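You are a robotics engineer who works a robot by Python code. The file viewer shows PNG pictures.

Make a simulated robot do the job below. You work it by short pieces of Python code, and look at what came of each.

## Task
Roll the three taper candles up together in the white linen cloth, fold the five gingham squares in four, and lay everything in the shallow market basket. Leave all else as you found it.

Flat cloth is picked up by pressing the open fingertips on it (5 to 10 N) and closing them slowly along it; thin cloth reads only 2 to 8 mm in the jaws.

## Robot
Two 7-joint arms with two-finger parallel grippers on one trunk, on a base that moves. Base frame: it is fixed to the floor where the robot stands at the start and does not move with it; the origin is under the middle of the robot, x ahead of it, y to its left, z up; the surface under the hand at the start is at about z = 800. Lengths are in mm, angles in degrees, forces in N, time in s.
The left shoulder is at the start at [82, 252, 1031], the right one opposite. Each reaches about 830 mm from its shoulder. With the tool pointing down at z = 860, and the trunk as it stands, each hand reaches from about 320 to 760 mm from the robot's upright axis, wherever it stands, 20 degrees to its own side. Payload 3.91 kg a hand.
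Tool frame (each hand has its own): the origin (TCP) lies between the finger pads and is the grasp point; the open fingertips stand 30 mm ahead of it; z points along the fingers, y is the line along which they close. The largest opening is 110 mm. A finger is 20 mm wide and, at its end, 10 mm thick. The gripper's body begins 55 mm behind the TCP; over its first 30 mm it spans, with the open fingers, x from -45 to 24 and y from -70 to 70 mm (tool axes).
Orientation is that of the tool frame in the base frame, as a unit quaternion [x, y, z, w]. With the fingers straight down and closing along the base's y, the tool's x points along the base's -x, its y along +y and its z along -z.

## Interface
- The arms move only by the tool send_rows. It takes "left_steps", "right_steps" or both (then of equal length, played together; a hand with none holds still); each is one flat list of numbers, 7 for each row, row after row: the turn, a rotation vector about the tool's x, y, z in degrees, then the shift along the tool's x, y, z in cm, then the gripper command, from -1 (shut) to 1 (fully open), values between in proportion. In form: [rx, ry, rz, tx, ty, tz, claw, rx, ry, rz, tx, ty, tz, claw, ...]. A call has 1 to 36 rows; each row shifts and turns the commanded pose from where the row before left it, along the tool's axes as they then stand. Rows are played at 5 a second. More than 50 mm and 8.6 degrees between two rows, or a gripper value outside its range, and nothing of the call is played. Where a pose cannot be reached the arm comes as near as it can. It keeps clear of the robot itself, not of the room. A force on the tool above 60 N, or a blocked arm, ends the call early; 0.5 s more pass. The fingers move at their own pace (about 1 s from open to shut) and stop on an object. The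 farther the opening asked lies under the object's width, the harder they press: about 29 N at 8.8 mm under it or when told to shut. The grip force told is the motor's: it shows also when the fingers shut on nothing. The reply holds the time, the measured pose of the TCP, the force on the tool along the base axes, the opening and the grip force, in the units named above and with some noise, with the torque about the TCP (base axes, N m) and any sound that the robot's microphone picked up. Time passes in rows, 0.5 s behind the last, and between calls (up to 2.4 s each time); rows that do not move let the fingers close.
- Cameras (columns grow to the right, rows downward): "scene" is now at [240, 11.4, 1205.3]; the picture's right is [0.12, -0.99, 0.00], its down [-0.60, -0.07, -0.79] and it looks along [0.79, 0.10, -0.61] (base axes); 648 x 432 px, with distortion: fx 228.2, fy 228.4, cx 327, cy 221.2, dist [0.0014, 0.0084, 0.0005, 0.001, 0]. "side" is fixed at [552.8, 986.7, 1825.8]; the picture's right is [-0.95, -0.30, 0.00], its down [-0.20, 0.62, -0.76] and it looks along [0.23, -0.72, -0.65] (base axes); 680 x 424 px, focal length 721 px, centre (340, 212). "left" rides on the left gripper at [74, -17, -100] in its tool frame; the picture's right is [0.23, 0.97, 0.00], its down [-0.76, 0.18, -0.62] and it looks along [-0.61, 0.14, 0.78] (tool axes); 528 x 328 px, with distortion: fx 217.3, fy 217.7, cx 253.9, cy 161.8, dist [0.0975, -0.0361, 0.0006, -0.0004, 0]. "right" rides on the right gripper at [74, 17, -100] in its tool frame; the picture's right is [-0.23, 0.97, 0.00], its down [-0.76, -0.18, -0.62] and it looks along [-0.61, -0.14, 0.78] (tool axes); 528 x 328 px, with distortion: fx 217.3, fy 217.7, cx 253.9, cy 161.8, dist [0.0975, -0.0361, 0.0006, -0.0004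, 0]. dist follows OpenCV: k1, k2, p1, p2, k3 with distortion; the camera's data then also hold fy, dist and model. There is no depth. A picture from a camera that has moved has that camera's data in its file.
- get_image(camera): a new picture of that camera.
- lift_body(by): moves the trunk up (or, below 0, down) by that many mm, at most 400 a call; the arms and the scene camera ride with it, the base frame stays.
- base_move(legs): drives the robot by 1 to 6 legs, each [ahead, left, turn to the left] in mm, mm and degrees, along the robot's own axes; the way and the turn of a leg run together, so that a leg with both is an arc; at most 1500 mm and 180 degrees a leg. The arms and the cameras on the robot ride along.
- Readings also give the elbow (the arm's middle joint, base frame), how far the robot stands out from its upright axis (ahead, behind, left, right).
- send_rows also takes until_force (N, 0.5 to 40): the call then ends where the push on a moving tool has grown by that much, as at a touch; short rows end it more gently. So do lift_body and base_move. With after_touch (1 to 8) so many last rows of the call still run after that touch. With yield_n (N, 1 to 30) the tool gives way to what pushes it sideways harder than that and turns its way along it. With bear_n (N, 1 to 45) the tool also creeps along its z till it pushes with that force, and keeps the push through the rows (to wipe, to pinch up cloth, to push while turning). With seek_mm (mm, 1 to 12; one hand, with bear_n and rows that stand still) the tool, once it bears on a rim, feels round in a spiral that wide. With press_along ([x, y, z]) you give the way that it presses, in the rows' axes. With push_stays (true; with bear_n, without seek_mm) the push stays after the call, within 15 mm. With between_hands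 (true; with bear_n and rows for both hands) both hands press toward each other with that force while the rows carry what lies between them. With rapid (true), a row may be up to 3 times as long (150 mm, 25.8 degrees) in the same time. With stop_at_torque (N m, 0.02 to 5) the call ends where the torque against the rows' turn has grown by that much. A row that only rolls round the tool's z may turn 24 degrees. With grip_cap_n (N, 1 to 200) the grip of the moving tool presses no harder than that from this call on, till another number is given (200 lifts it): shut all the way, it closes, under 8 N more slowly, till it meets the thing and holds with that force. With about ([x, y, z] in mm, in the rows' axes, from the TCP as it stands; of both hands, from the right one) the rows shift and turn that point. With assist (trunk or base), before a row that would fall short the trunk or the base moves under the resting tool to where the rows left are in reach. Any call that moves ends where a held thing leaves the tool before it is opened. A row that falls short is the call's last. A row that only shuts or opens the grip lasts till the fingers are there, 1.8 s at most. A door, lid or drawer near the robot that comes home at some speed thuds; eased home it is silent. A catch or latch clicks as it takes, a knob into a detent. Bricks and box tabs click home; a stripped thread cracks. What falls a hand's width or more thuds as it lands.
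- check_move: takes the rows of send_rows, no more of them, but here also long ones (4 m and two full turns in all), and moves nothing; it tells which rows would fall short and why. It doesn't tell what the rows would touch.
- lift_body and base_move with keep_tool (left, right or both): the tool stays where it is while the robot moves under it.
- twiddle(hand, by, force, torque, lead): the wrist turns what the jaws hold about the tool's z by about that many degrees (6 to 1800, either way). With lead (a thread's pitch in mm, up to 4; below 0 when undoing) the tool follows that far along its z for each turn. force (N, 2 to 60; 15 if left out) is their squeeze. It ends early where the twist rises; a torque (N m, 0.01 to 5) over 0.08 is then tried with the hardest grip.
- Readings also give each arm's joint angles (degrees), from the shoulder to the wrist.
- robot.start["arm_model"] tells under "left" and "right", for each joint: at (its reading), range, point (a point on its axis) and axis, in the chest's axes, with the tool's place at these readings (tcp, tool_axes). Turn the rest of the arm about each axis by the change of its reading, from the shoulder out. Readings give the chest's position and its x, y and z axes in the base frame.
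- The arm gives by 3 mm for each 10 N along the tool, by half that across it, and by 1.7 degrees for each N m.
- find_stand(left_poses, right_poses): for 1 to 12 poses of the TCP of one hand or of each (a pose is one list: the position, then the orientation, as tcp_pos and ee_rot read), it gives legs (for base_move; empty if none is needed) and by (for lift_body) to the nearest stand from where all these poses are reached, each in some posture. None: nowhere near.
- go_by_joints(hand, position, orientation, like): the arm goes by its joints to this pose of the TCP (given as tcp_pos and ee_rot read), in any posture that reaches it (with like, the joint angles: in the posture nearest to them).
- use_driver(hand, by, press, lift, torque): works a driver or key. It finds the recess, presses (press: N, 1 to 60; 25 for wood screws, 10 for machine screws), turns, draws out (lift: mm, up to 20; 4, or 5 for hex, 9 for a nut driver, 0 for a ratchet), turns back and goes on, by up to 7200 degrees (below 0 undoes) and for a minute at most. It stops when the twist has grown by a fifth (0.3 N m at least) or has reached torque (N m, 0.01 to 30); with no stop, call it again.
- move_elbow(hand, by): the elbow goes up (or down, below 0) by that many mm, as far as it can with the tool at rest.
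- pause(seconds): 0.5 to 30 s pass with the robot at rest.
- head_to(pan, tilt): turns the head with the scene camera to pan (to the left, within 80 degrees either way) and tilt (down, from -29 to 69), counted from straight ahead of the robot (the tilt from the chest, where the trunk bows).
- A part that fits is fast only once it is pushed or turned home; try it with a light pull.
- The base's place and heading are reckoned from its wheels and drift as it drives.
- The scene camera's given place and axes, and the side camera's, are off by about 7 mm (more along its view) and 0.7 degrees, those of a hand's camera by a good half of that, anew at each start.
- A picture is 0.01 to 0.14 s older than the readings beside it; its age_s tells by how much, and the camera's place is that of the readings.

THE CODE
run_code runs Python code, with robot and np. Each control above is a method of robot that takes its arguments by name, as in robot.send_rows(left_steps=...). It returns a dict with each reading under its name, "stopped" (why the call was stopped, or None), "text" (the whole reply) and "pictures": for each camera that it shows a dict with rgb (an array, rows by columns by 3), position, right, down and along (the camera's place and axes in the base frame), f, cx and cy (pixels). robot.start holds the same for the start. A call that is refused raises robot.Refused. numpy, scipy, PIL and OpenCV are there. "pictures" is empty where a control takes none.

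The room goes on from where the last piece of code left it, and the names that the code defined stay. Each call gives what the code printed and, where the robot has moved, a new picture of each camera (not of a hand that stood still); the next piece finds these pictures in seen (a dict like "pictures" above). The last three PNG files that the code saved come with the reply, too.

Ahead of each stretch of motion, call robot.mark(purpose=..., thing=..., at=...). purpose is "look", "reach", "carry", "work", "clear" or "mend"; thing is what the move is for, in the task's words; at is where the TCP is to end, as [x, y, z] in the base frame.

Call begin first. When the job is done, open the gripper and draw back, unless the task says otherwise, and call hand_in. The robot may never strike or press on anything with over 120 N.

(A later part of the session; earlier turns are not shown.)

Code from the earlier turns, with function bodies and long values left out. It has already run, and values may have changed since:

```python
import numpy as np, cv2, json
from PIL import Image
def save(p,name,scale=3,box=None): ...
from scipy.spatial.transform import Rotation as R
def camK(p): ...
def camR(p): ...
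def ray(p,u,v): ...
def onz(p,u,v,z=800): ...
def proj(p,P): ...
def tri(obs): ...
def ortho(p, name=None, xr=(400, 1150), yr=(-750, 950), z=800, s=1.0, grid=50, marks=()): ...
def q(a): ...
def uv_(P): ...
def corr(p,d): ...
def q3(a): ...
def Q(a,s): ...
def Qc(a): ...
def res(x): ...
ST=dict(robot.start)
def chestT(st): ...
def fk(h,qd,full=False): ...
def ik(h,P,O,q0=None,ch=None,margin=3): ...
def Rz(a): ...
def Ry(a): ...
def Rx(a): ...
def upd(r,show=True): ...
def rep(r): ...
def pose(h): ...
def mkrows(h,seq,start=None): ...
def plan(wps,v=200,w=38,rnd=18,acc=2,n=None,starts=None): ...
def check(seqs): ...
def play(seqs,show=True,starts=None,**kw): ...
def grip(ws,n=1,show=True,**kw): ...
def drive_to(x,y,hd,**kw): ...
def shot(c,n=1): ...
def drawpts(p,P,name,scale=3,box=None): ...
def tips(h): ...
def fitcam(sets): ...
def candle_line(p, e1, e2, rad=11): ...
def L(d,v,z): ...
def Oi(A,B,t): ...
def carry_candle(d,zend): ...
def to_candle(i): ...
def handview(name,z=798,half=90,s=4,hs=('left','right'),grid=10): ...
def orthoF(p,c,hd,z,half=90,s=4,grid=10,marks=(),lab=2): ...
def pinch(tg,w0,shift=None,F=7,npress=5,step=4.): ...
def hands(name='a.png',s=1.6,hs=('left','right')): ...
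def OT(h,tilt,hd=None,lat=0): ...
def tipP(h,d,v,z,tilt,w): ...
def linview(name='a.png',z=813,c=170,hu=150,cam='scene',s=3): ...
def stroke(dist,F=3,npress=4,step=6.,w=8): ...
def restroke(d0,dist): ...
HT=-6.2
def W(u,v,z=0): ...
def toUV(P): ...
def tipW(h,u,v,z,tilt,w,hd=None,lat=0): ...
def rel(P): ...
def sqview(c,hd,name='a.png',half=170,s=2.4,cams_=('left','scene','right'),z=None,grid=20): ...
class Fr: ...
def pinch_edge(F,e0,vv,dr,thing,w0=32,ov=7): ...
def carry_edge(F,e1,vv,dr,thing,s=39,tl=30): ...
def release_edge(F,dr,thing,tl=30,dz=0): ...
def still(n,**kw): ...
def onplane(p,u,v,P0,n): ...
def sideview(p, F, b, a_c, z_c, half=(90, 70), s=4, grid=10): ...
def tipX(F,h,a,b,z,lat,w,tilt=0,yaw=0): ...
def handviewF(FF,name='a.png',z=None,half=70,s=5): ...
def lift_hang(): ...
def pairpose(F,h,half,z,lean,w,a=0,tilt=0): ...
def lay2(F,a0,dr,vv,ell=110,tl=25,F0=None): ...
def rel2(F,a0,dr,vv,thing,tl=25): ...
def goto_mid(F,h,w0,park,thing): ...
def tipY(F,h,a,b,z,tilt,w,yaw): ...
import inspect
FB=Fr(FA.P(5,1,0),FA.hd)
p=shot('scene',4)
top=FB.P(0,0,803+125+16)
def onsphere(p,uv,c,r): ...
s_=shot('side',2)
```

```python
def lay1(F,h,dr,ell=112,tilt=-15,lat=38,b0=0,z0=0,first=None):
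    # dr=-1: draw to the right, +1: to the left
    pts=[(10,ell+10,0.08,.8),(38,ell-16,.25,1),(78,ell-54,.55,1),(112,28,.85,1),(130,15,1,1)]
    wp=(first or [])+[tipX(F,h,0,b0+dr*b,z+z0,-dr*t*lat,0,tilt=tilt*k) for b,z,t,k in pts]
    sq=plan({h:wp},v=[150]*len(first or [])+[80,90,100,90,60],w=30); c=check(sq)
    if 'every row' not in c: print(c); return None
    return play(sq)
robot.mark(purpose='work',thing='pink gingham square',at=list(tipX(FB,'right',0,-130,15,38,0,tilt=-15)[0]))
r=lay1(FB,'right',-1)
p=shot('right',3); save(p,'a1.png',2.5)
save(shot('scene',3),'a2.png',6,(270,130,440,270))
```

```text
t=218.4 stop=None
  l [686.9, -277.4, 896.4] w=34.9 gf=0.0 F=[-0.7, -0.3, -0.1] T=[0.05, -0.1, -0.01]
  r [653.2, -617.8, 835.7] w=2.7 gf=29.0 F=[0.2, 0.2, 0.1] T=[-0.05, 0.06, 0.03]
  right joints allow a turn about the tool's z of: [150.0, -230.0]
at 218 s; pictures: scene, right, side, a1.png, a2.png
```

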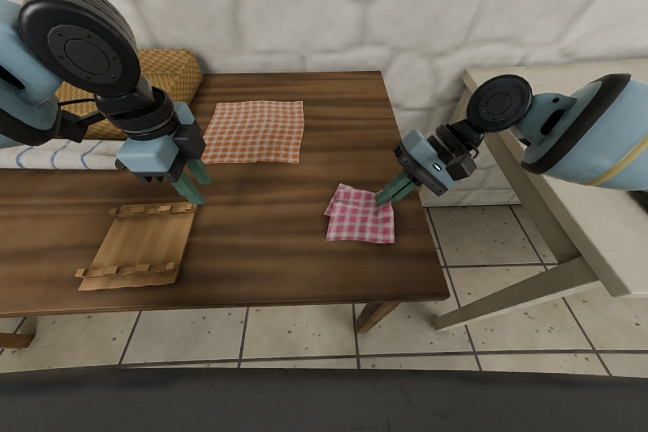

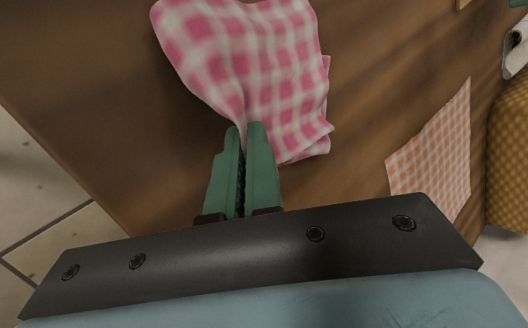

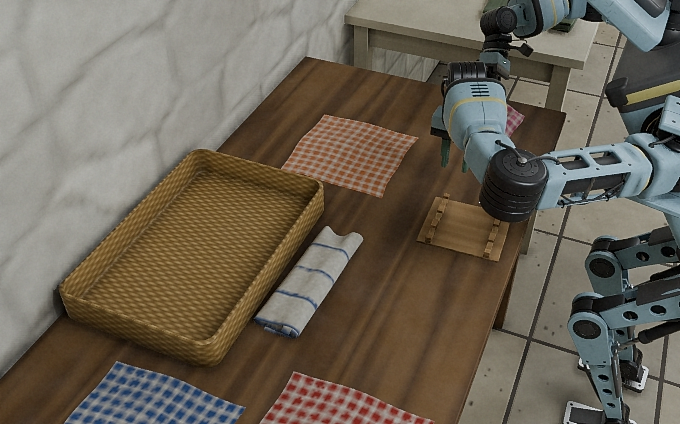

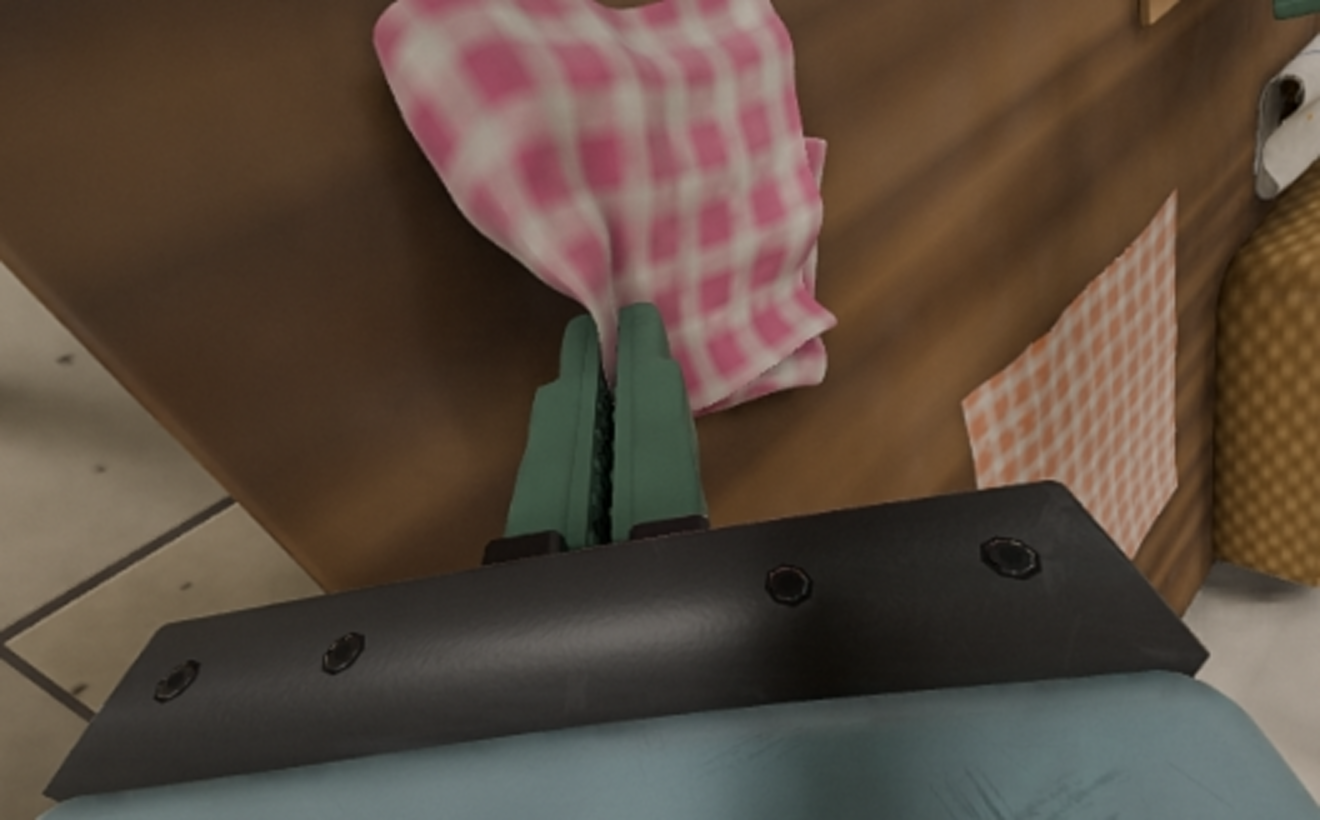

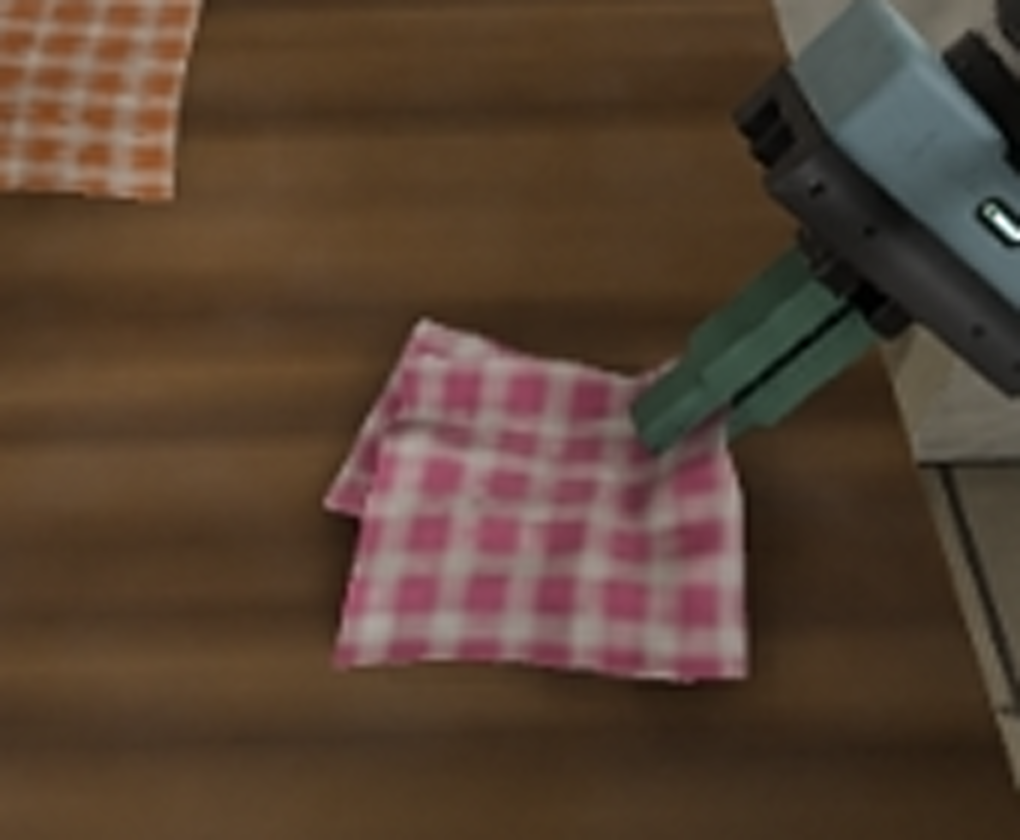

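```python
c=FB.P(-10,-80,0)
Image.fromarray(np.hstack([orthoF(shot('right',3),c,FB.hd,800,110,3.5,10),orthoF(shot('scene',5),c,FB.hd,806,110,3.5,10)])).save('a2.png')
save(shot('side',5),'a3.png',8,(470,80,550,160))
```

```text
at 218 s; pictures: a2.png, a3.png
```

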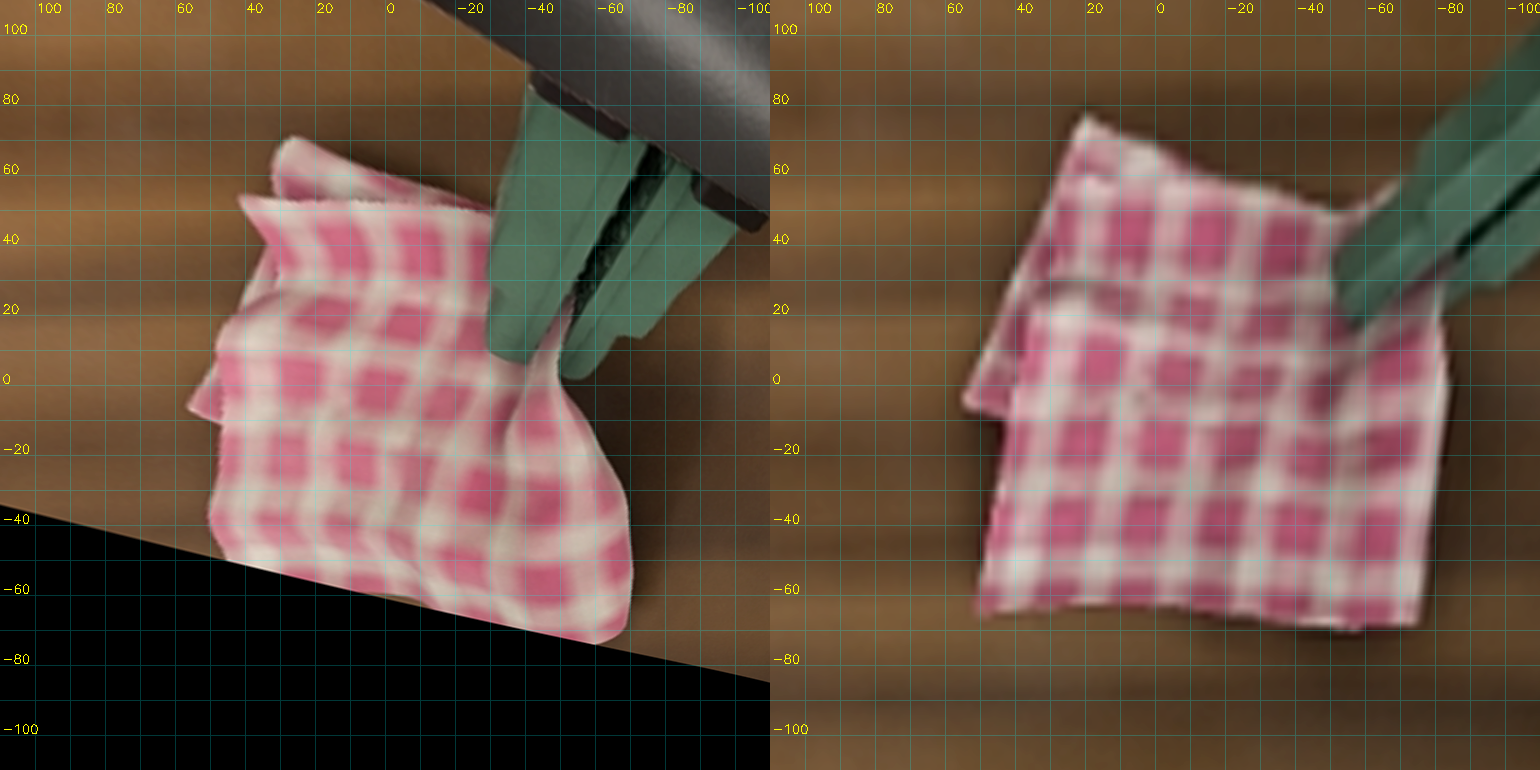

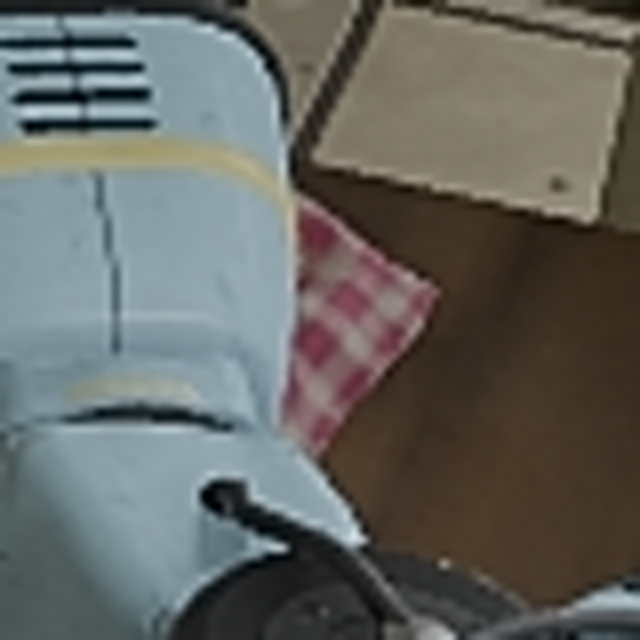

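```python
robot.mark(purpose='mend',thing='pink gingham square',at=list(tipX(FB,'right',0,-110,160,0,0,tilt=-12)[0]))
sq=plan({'right':[tipX(FB,'right',0,-118,60,22,0,tilt=-15),tipX(FB,'right',0,-110,160,0,0,tilt=-12)]},v=[100,110],w=30); print(check(sq))
r=play(sq)
p=shot('right',3); save(p,'a1.png',2.5)
save(shot('scene',4),'a2.png',6,(290,110,460,270))
save(shot('side',5),'a3.png',8,(470,60,560,150))
```

```text
every row is in reach
t=220.8 stop=None
  l [686.9, -277.6, 896.4] w=34.9 gf=0.1 F=[-0.5, -0.3, -0.3] T=[0.04, -0.06, -0.01]
  r [659.1, -578.1, 988.1] w=2.7 gf=29.0 F=[0.1, 0.3, -0.3] T=[-0.02, 0.01, 0.0]
  right joints allow a turn about the tool's z of: [120.0, -240.0]
at 221 s; pictures: scene, right, side, a1.png, a2.png, a3.png
```

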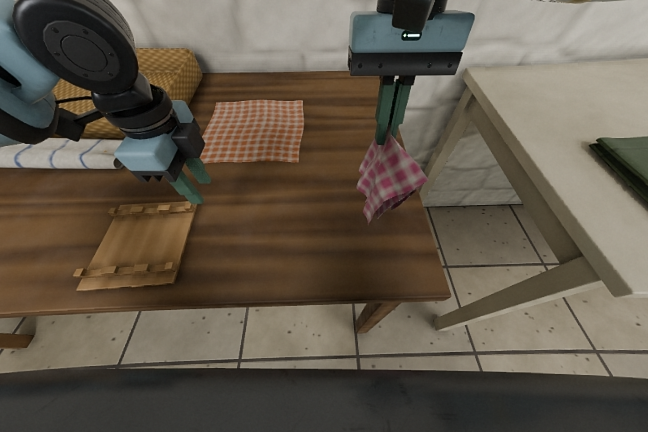

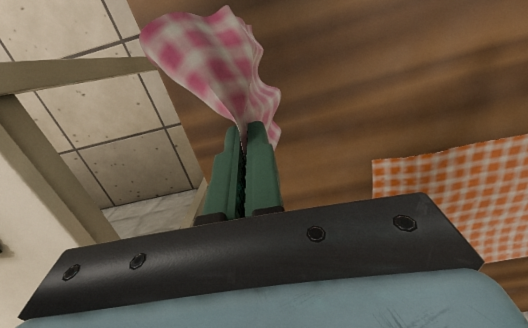

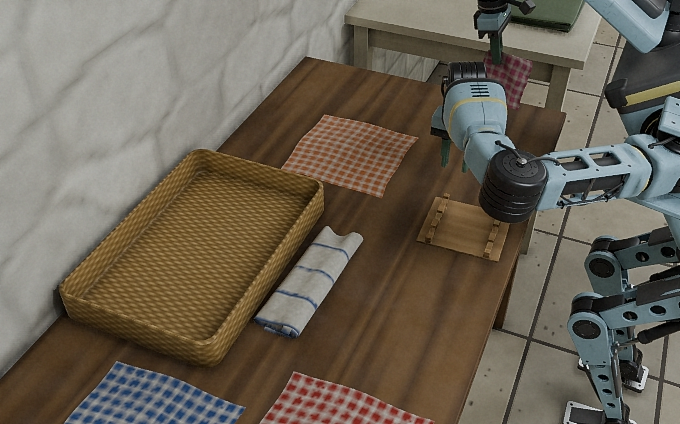

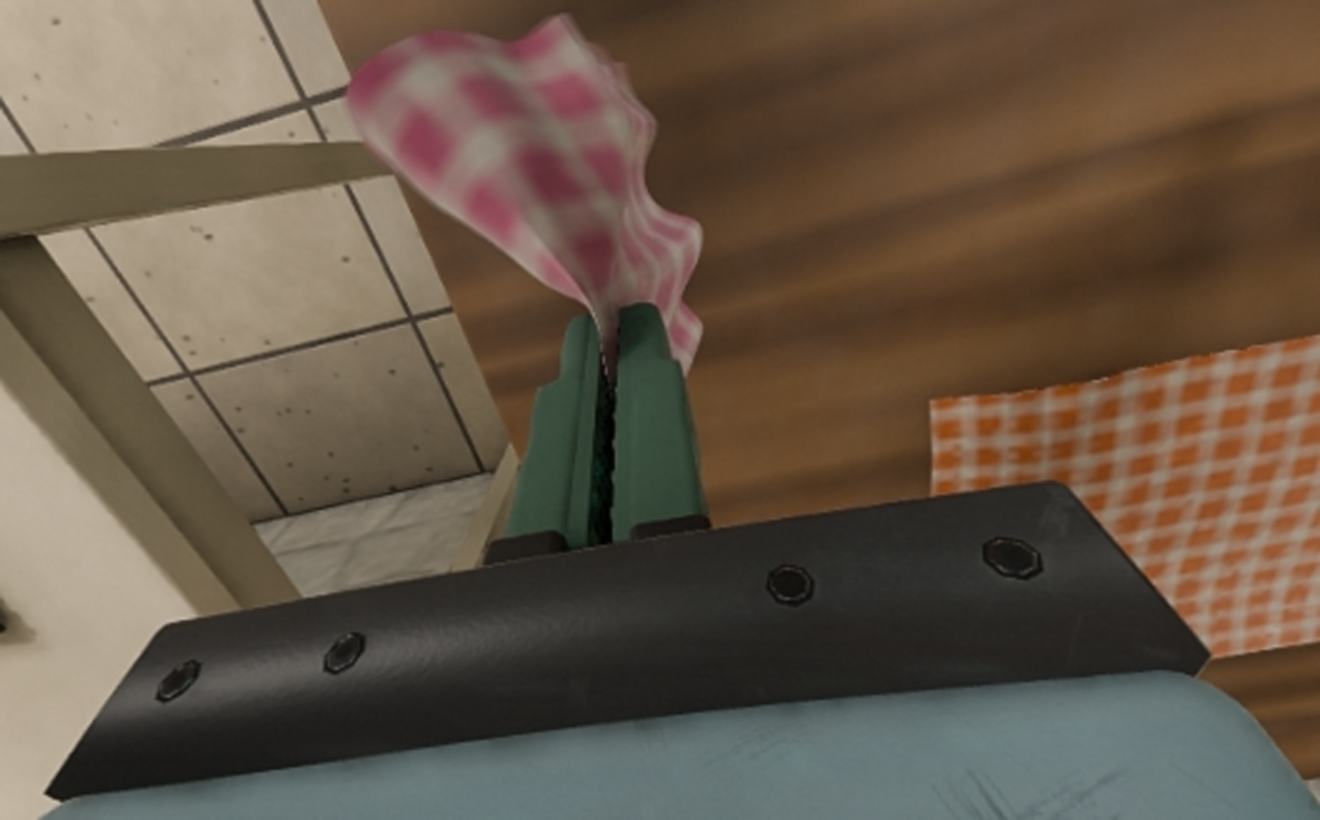

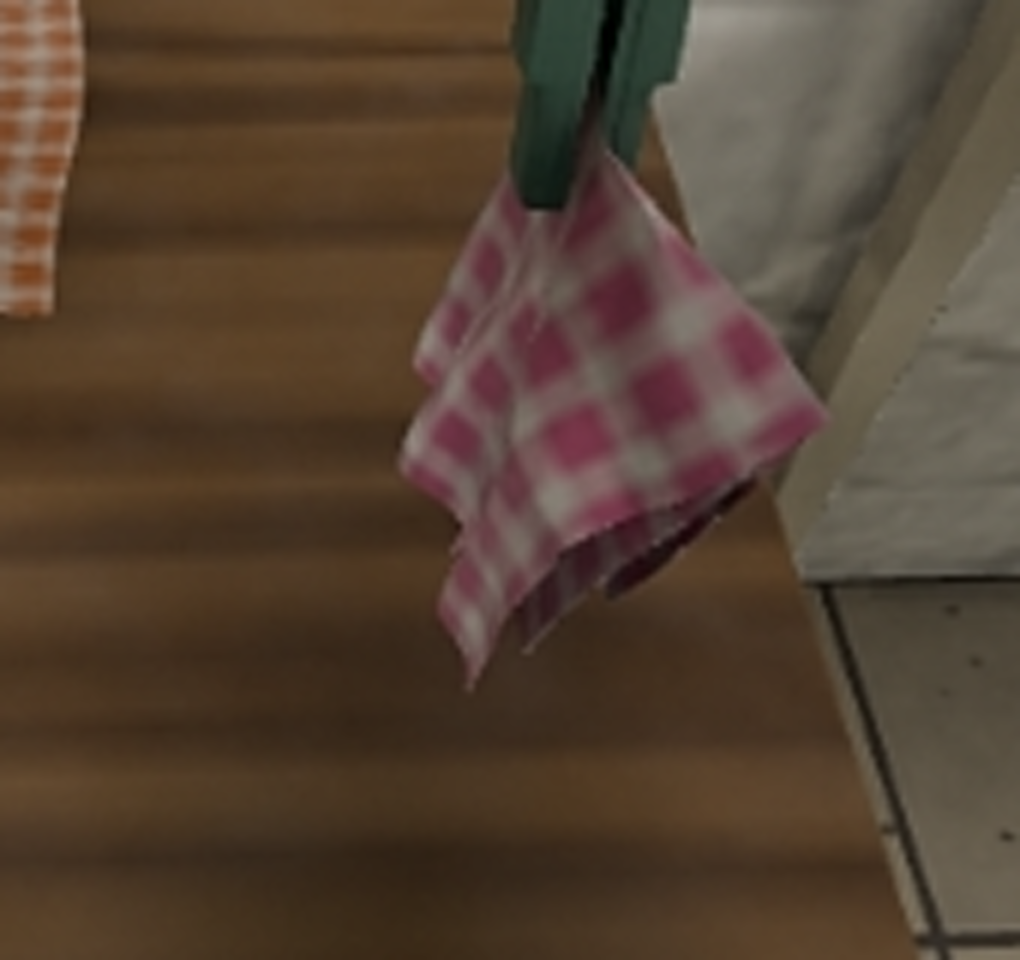

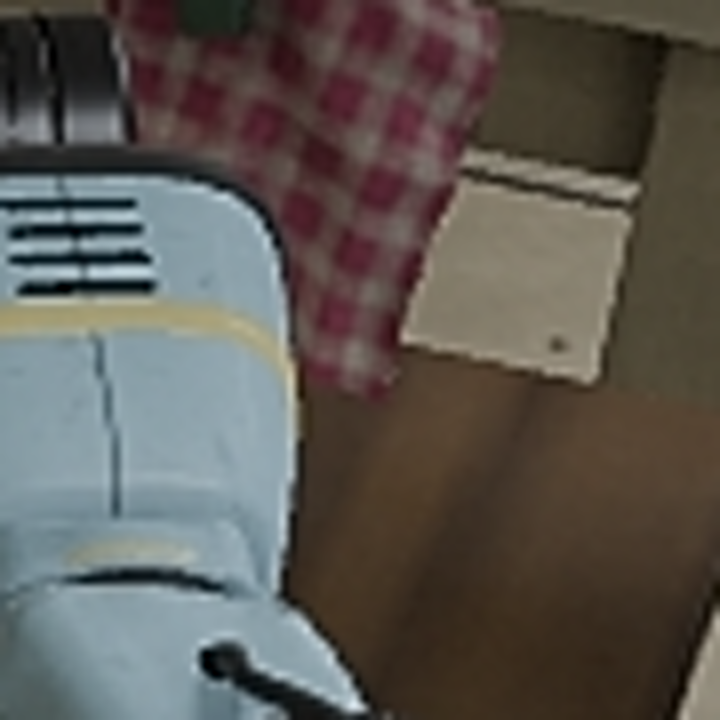

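```python
T=tipX(FB,'right',-10,-40,165,0,0,tilt=0,yaw=-80)
robot.mark(purpose='mend',thing='pink gingham square',at=list(T[0]))
sq=plan({'right':[T]},v=100,w=40); c=check(sq); print(c)
if 'every row' in c:
    r=play(sq)
    p=shot('right',3); save(p,'a1.png',2.5)
    save(shot('scene',5),'a2.png',6,(240,110,410,270))
    save(shot('side',5),'a3.png',8,(450,40,560,150))
```

```text
every row is in reach
t=223.8 stop=None
  l [686.9, -277.6, 896.2] w=34.9 gf=0.0 F=[-0.5, -0.3, -0.4] T=[0.04, -0.06, 0.0]
  r [651.8, -506.7, 992.8] w=2.7 gf=28.9 F=[-0.1, -0.2, -0.3] T=[0.02, -0.01, 0.03]
  right joints allow a turn about the tool's z of: [30.0, -330.0]
at 224 s; pictures: scene, right, side, a1.png, a2.png, a3.png
```

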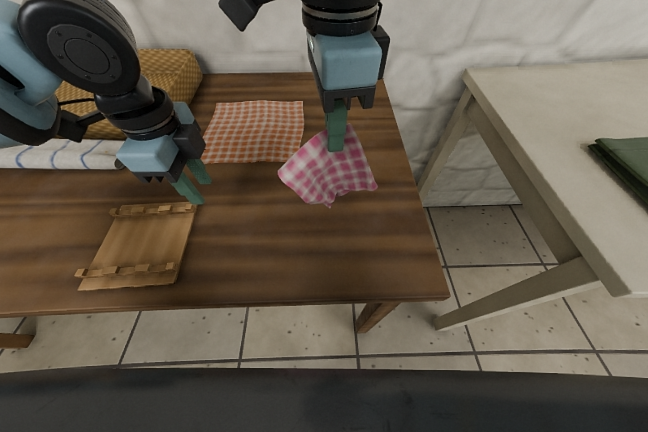

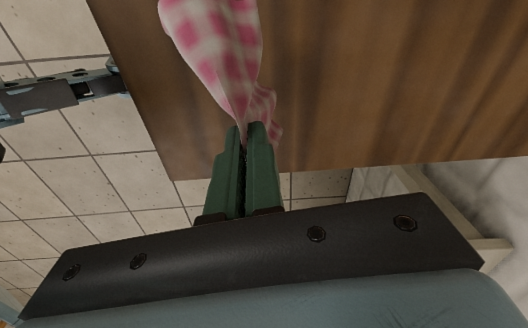

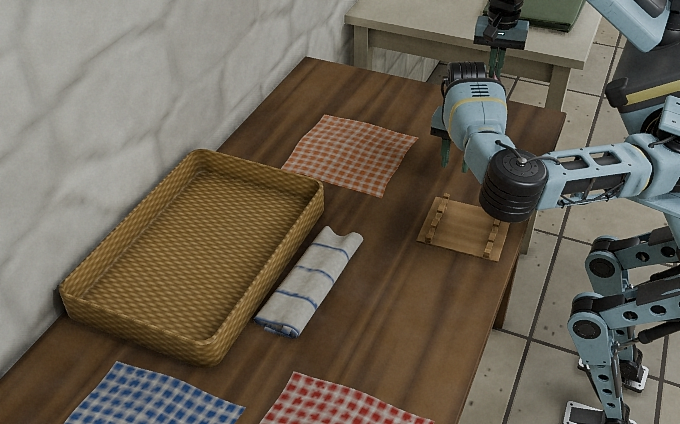

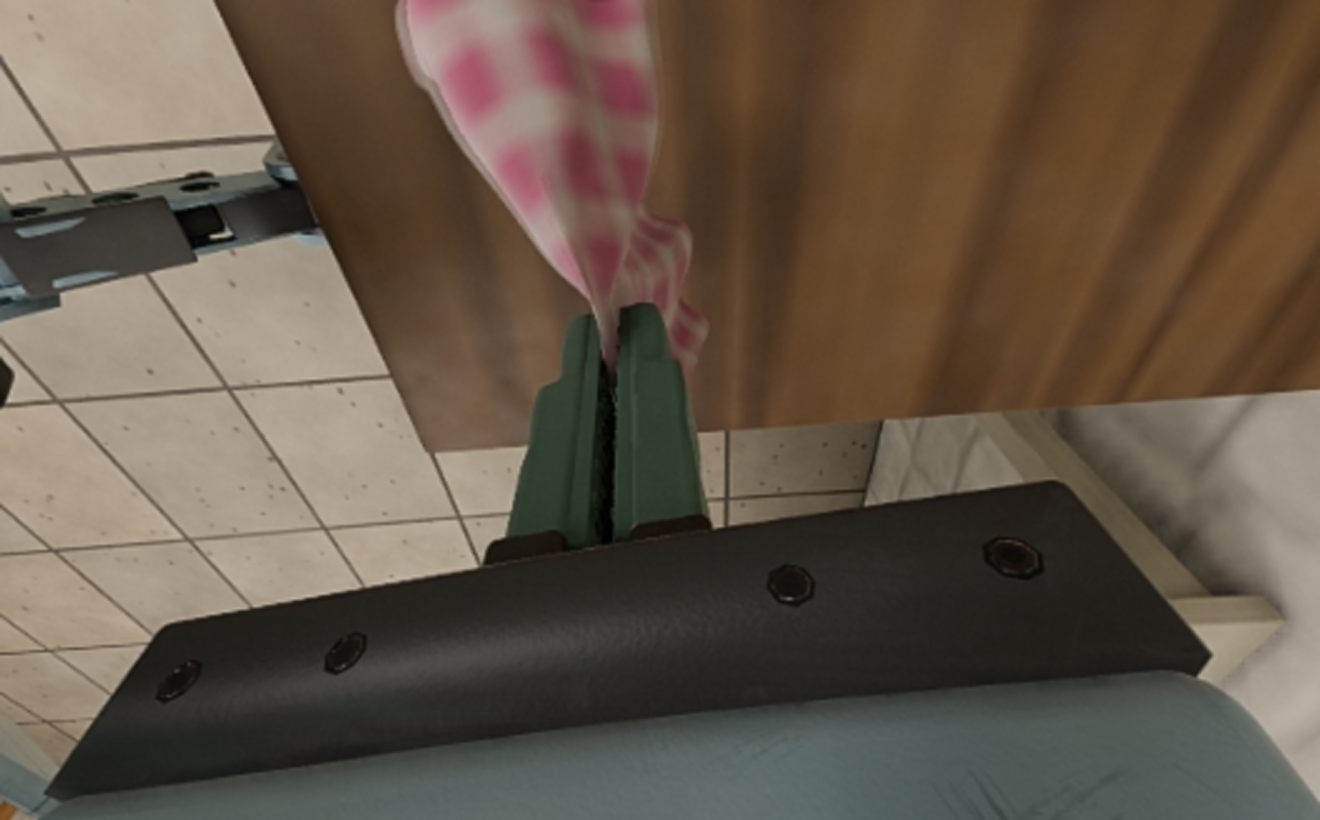

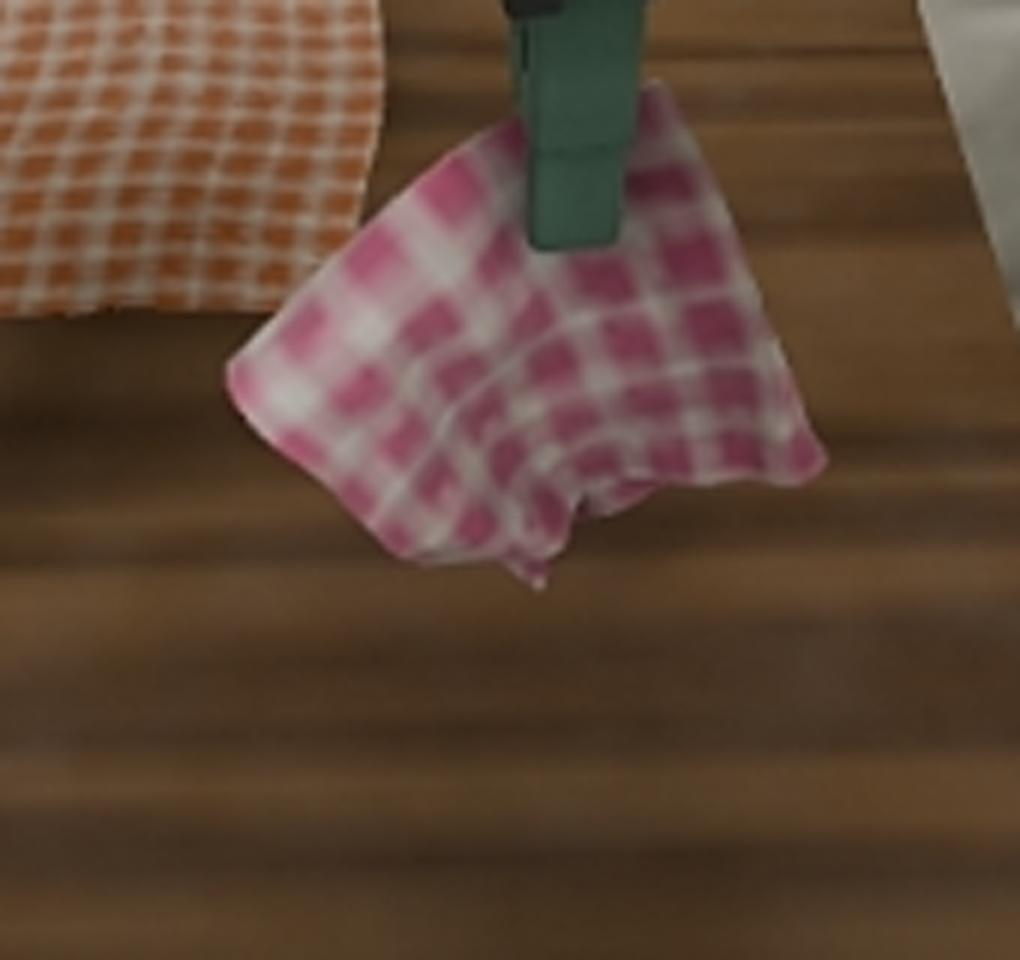

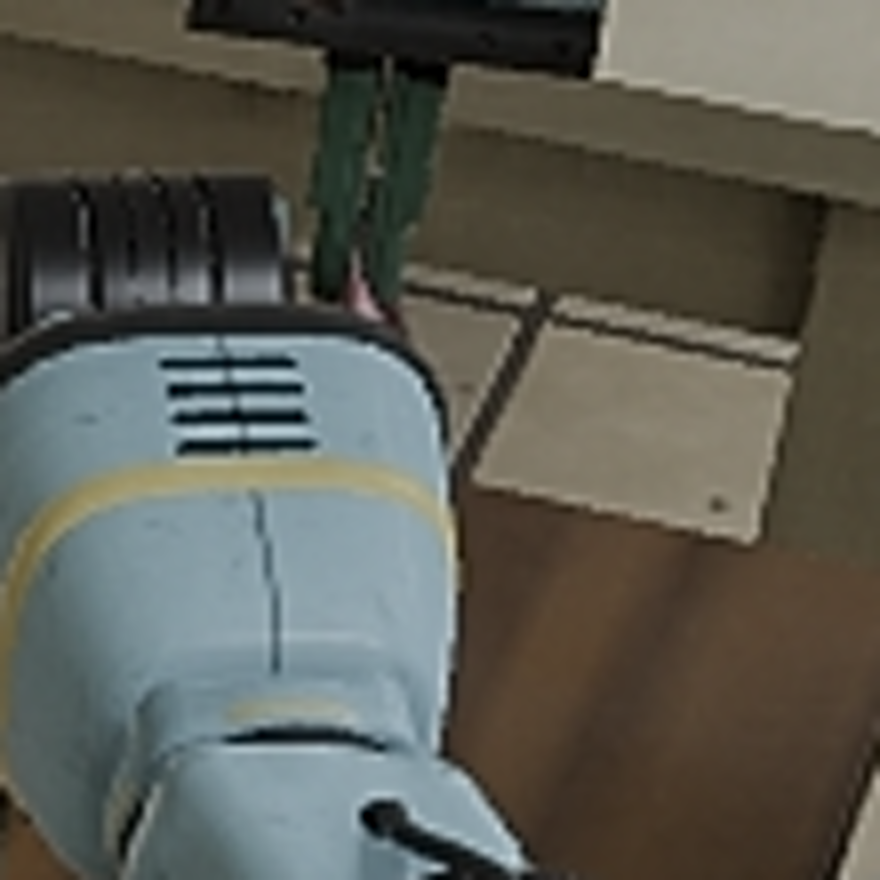

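```python
p=shot('scene',2)
for z in (803,823,843): print(z,np.round(FB.loc(onz(p,330,207.5,z))[:2]))
FC=Fr(FB.P(-55,-35,0),FB.hd-88)
first=[tipX(FC,'right',0,0,150,0,0,tilt=-8)]
def lay1(F,h,dr,ell=112,tilt=-15,lat=38,b0=0,z0=0,first=None,run=True):
    k=ell/112
    pts=[(10,ell+8,0.08),(38*k,ell-16,.25),(78*k,58*k,.55),(112*k,28,.85),(130*k,15,1)]
    wp=(first or [])+[tipX(F,h,0,b0+dr*b,z+z0,-dr*t*lat,0,tilt=tilt) for b,z,t in pts]
    sq=plan({h:wp},v=[90]*len(first or [])+[70,80,90,90,60],w=30); c=check(sq)
    if 'every row' not in c or not run: print(c); return None
    return play(sq)
lay1(FC,'right',1,ell=120,tilt=-8,lat=35,first=first,run=False)
print(toUV(FC.P(0,0,0)),toUV(FC.P(0,140,0)))
```

```text
803 [  2. -38.]
823 [-12. -38.]
843 [-27. -38.]
right hand would fall short: row 17, 18 (row 17: the arm is stretched; short by 13.0 mm and 2.0 degrees; no clear posture reaches the last pose from here; it does with the base 100.0 mm ahead and 0.0 to the left; it does with the tool turned by [15.0, -21.0, -15.0] degrees about the base axes; with assist the robot looks for a place from which the rows are in reach)
[ 658.35998203 -427.22189178] [ 798.3591291  -426.73320059]
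at 224 s; pictures: scene, side
```

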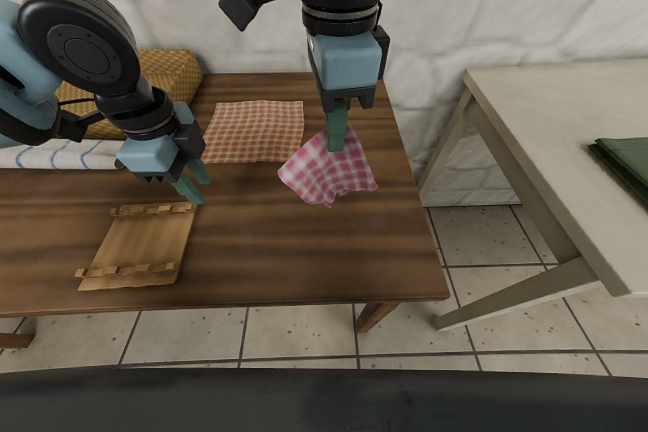

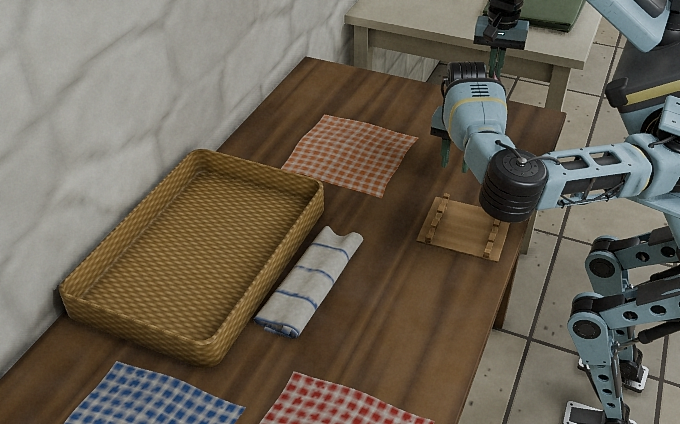

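```python
FC=Fr(FB.P(-95,-38,0),FB.hd-88)
first=[tipX(FC,'right',0,0,150,0,0,tilt=-8)]
robot.mark(purpose='mend',thing='pink gingham square',at=list(tipX(FC,'right',0,139,15,-33,0,tilt=-8)[0]))
r=lay1(FC,'right',1,ell=120,tilt=-8,lat=33,first=first)
if r:
    c=FC.P(-20,80,0)
    Image.fromarray(np.hstack([orthoF(shot('right',3),c,FB.hd,800,110,3.5,10),orthoF(shot('scene',5),c,FB.hd,806,110,3.5,10)])).save('a2.png')
```

```text
t=228.3 stop=None
  l [686.8, -277.5, 896.5] w=34.9 gf=0.2 F=[-0.5, -0.3, -0.4] T=[0.05, -0.06, -0.01]
  r [722.0, -512.9, 837.7] w=2.7 gf=29.2 F=[-0.1, 0.1, 0.3] T=[-0.03, -0.02, 0.02]
  right joints allow a turn about the tool's z of: [50.0, -300.0]
at 228 s; pictures: scene, right, side, a2.png
```

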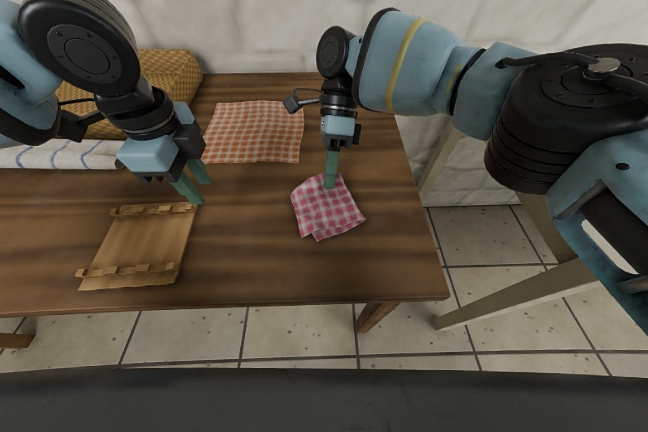

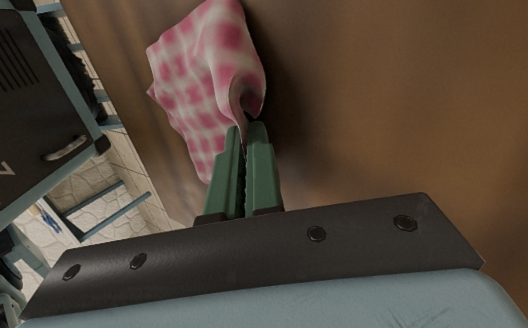

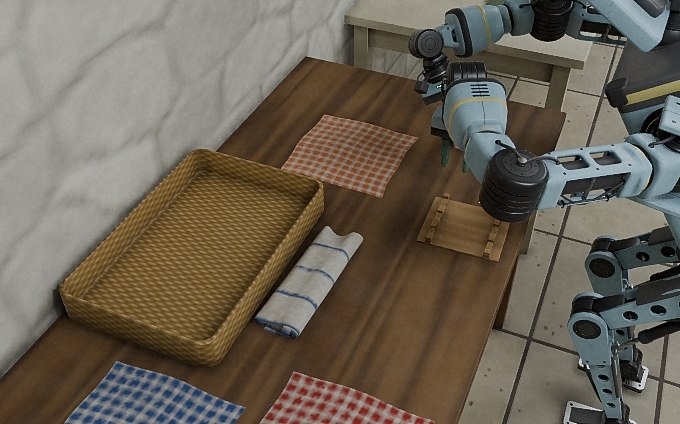

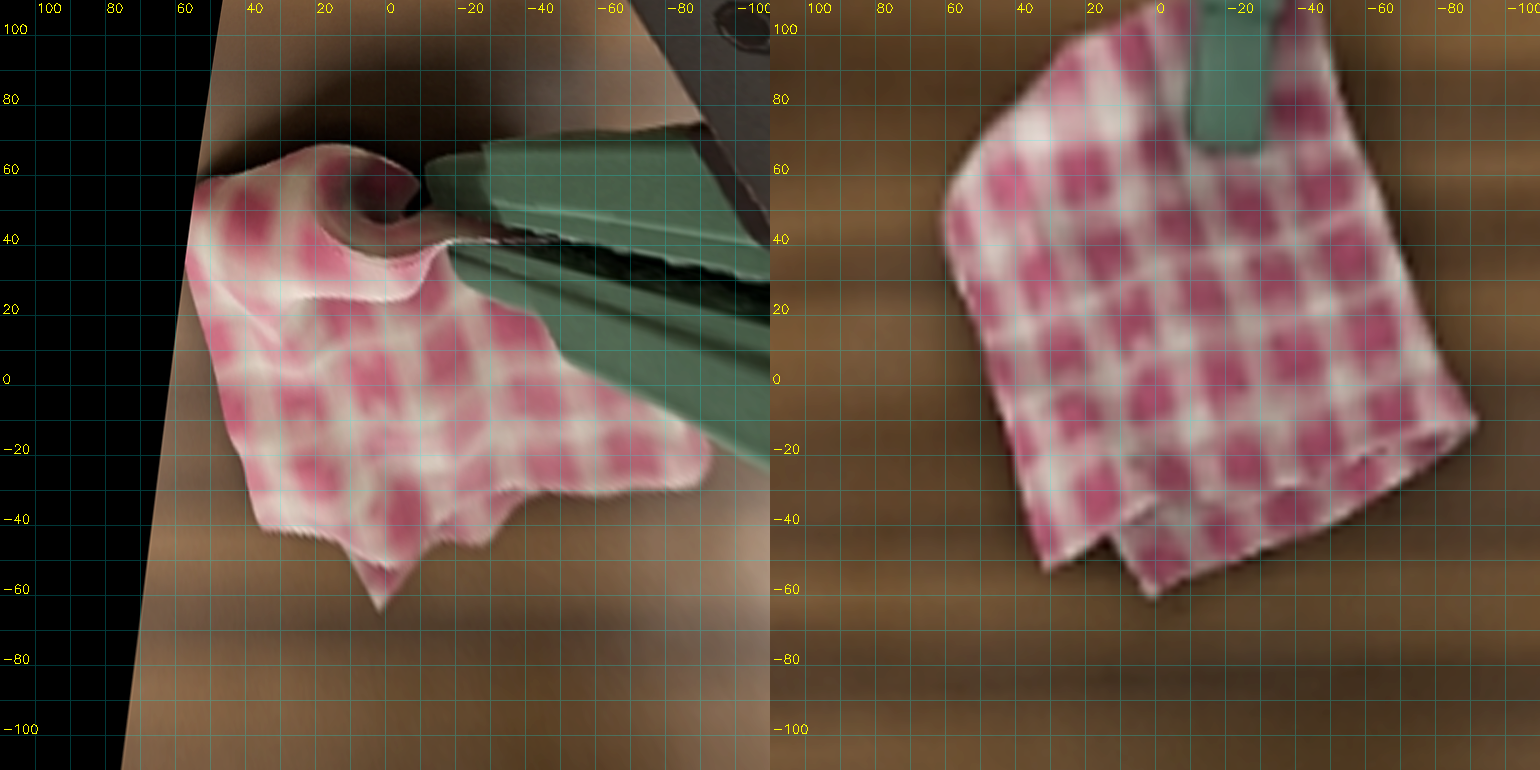

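```python
def rel1(F,h,dr,b1,lat,tilt,thing,z0=0,run=True):
    pts=[(1,16,1,12),(3,18,1,22),(9,25,.95,28),(16,38,.85,32),(18,54,.6,34),(16,68,.4,36)]
    sq={h:[tipX(F,h,0,b1+dr*b,z+z0,-dr*t*lat,w,tilt=tilt*t) for b,z,t,w in pts]}
    c=check(sq)
    if 'every row' not in c or not run: print(c); return
    robot.mark(purpose='clear',thing=thing,at=list(sq[h][-1][0]))
    return play(sq)
r=rel1(FC,'right',1,139.3,33,-8,'pink gingham square')
if r:
    c=FC.P(-15,100,0)
    Image.fromarray(np.hstack([orthoF(shot('right',3),c,FB.hd,800,110,3.5,10),orthoF(shot('scene',5),c,FB.hd,806,110,3.5,10)])).save('a2.png')
    save(shot('right',3),'a1.png',2.5)
```

```text
t=230.0 stop=None
  l [686.8, -277.4, 896.3] w=34.9 gf=0.0 F=[-0.6, -0.2, -0.4] T=[0.03, -0.09, 0.01]
  r [729.9, -511.8, 894.8] w=35.8 gf=0.0 F=[0.0, 0.3, -0.1] T=[-0.05, 0.01, 0.0]
  right joints allow a turn about the tool's z of: [50.0, -320.0]
at 230 s; pictures: scene, right, side, a2.png, a1.png
```

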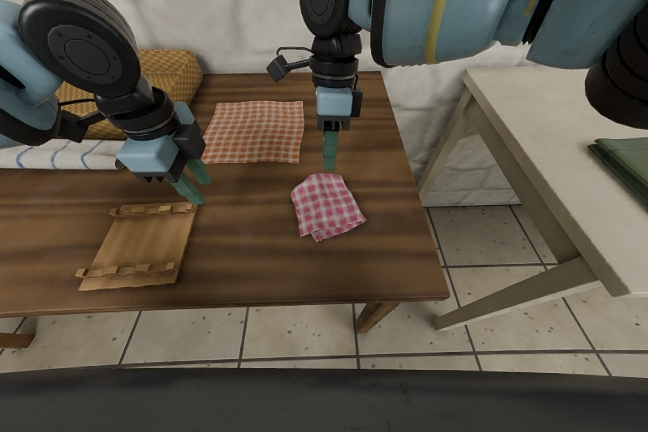

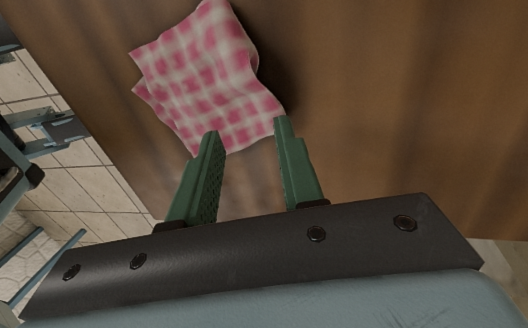

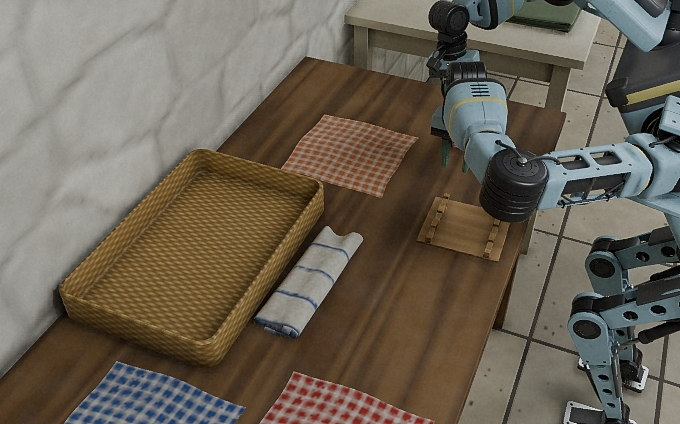

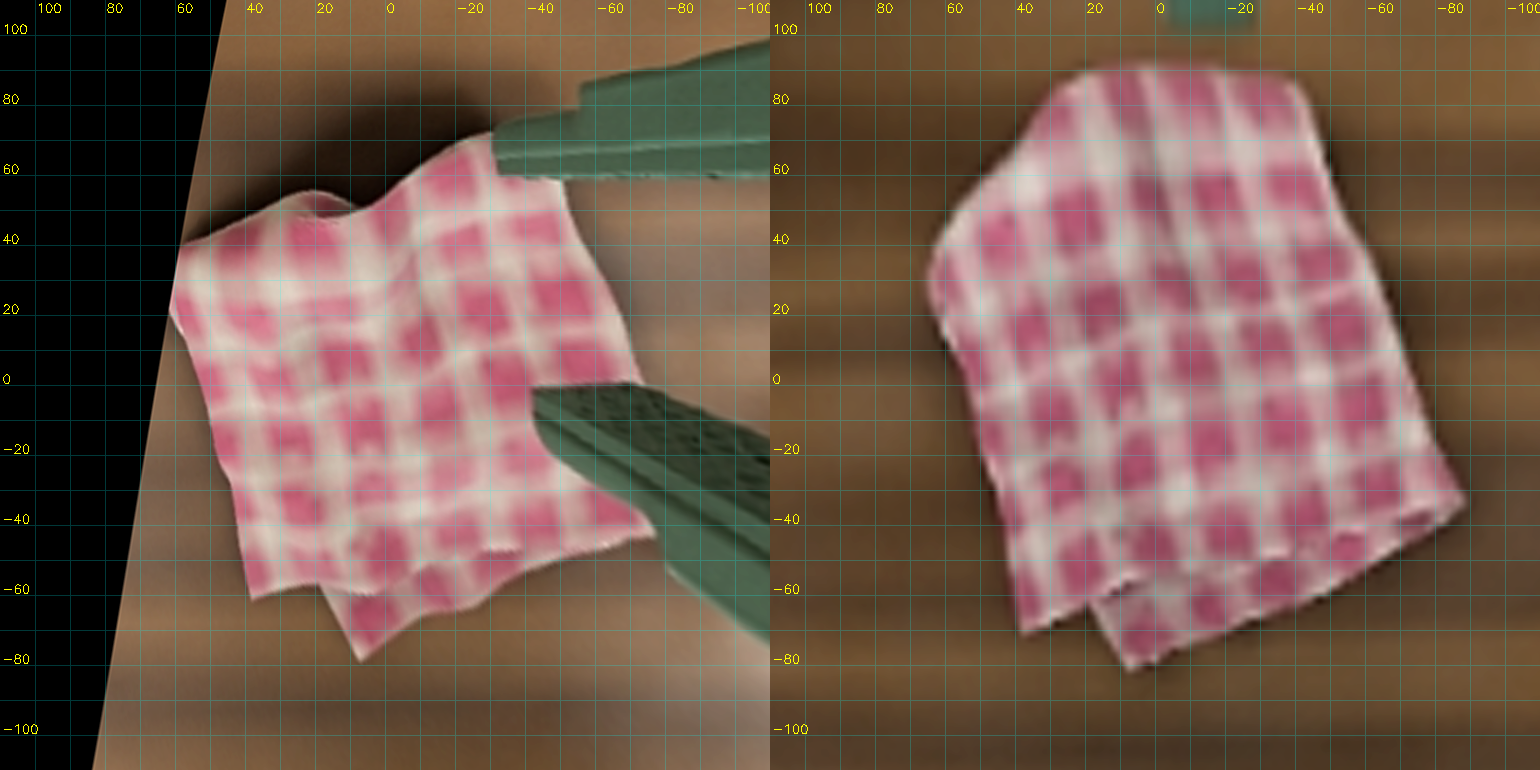

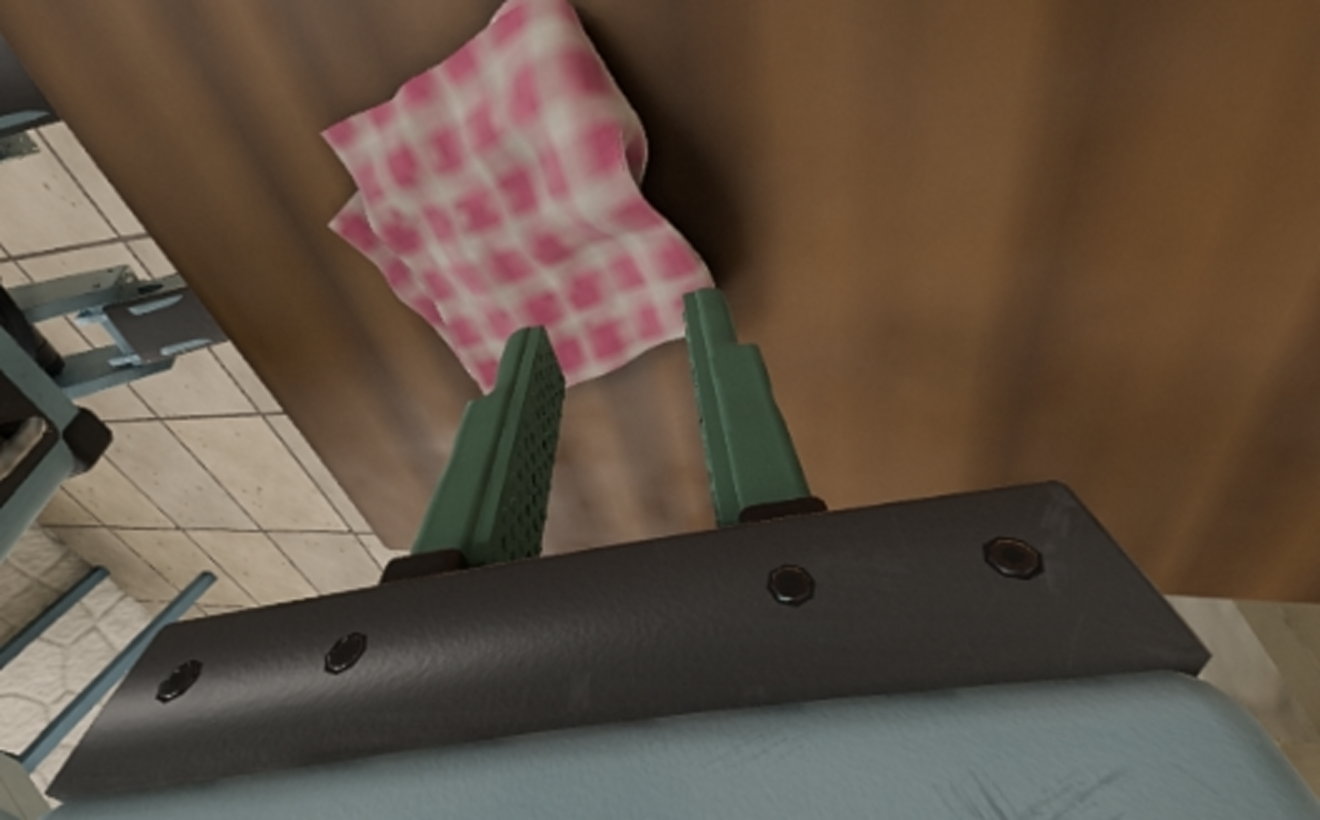

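```python
cO=W(976,-241,0)
ps=sqview(cO,HT,'a1.png',half=170,s=2.4,cams_=('scene','side'))
print(ST['robot x, y, heading'],ST['trunk travel left (down, up)'],ST['chest position'],ST['chest axes'],ST['stands out'])
def q(T): return [float(x) for x in np.r_[T[0],R.from_matrix(T[1]).as_quat()]]
FT=Fr(W(0,0,0),HT)
for u,t in [(1150,0),(1150,20),(1200,20),(1240,25),(1240,40)]:
    r=robot.find_stand(left_poses=[q(FT.tip('left',u,240,140,t,0)),q(FT.tip('left',u-130,240,20,max(t,20),0))],right_poses=[q(FT.tip('right',u,140,140,t,0)),q(FT.tip('right',u-130,140,20,max(t,20),0))])
    print(u,t,r['text'][:300])
```

```text
[174.2, -432.7, -8.0] [-292.0, 222.0] [241.4, -445.2, 1043.2] [[0.8207, -0.1186, -0.5589], [0.143, 0.9897, 0.0], [0.5532, -0.08, 0.8292]] [660.0, 320.0, 560.0, 320.0]
1150 0 legs: None
by: None
1150 20 legs: [[225.0, 600.0, 0.0]]
by: 0.0
1200 20 legs: None
by: None
1240 25 legs: None
by: None
1240 40 legs: [[225.0, 600.0, 0.0]]
by: 0.0
at 230 s; pictures: scene, side, a1.png
```

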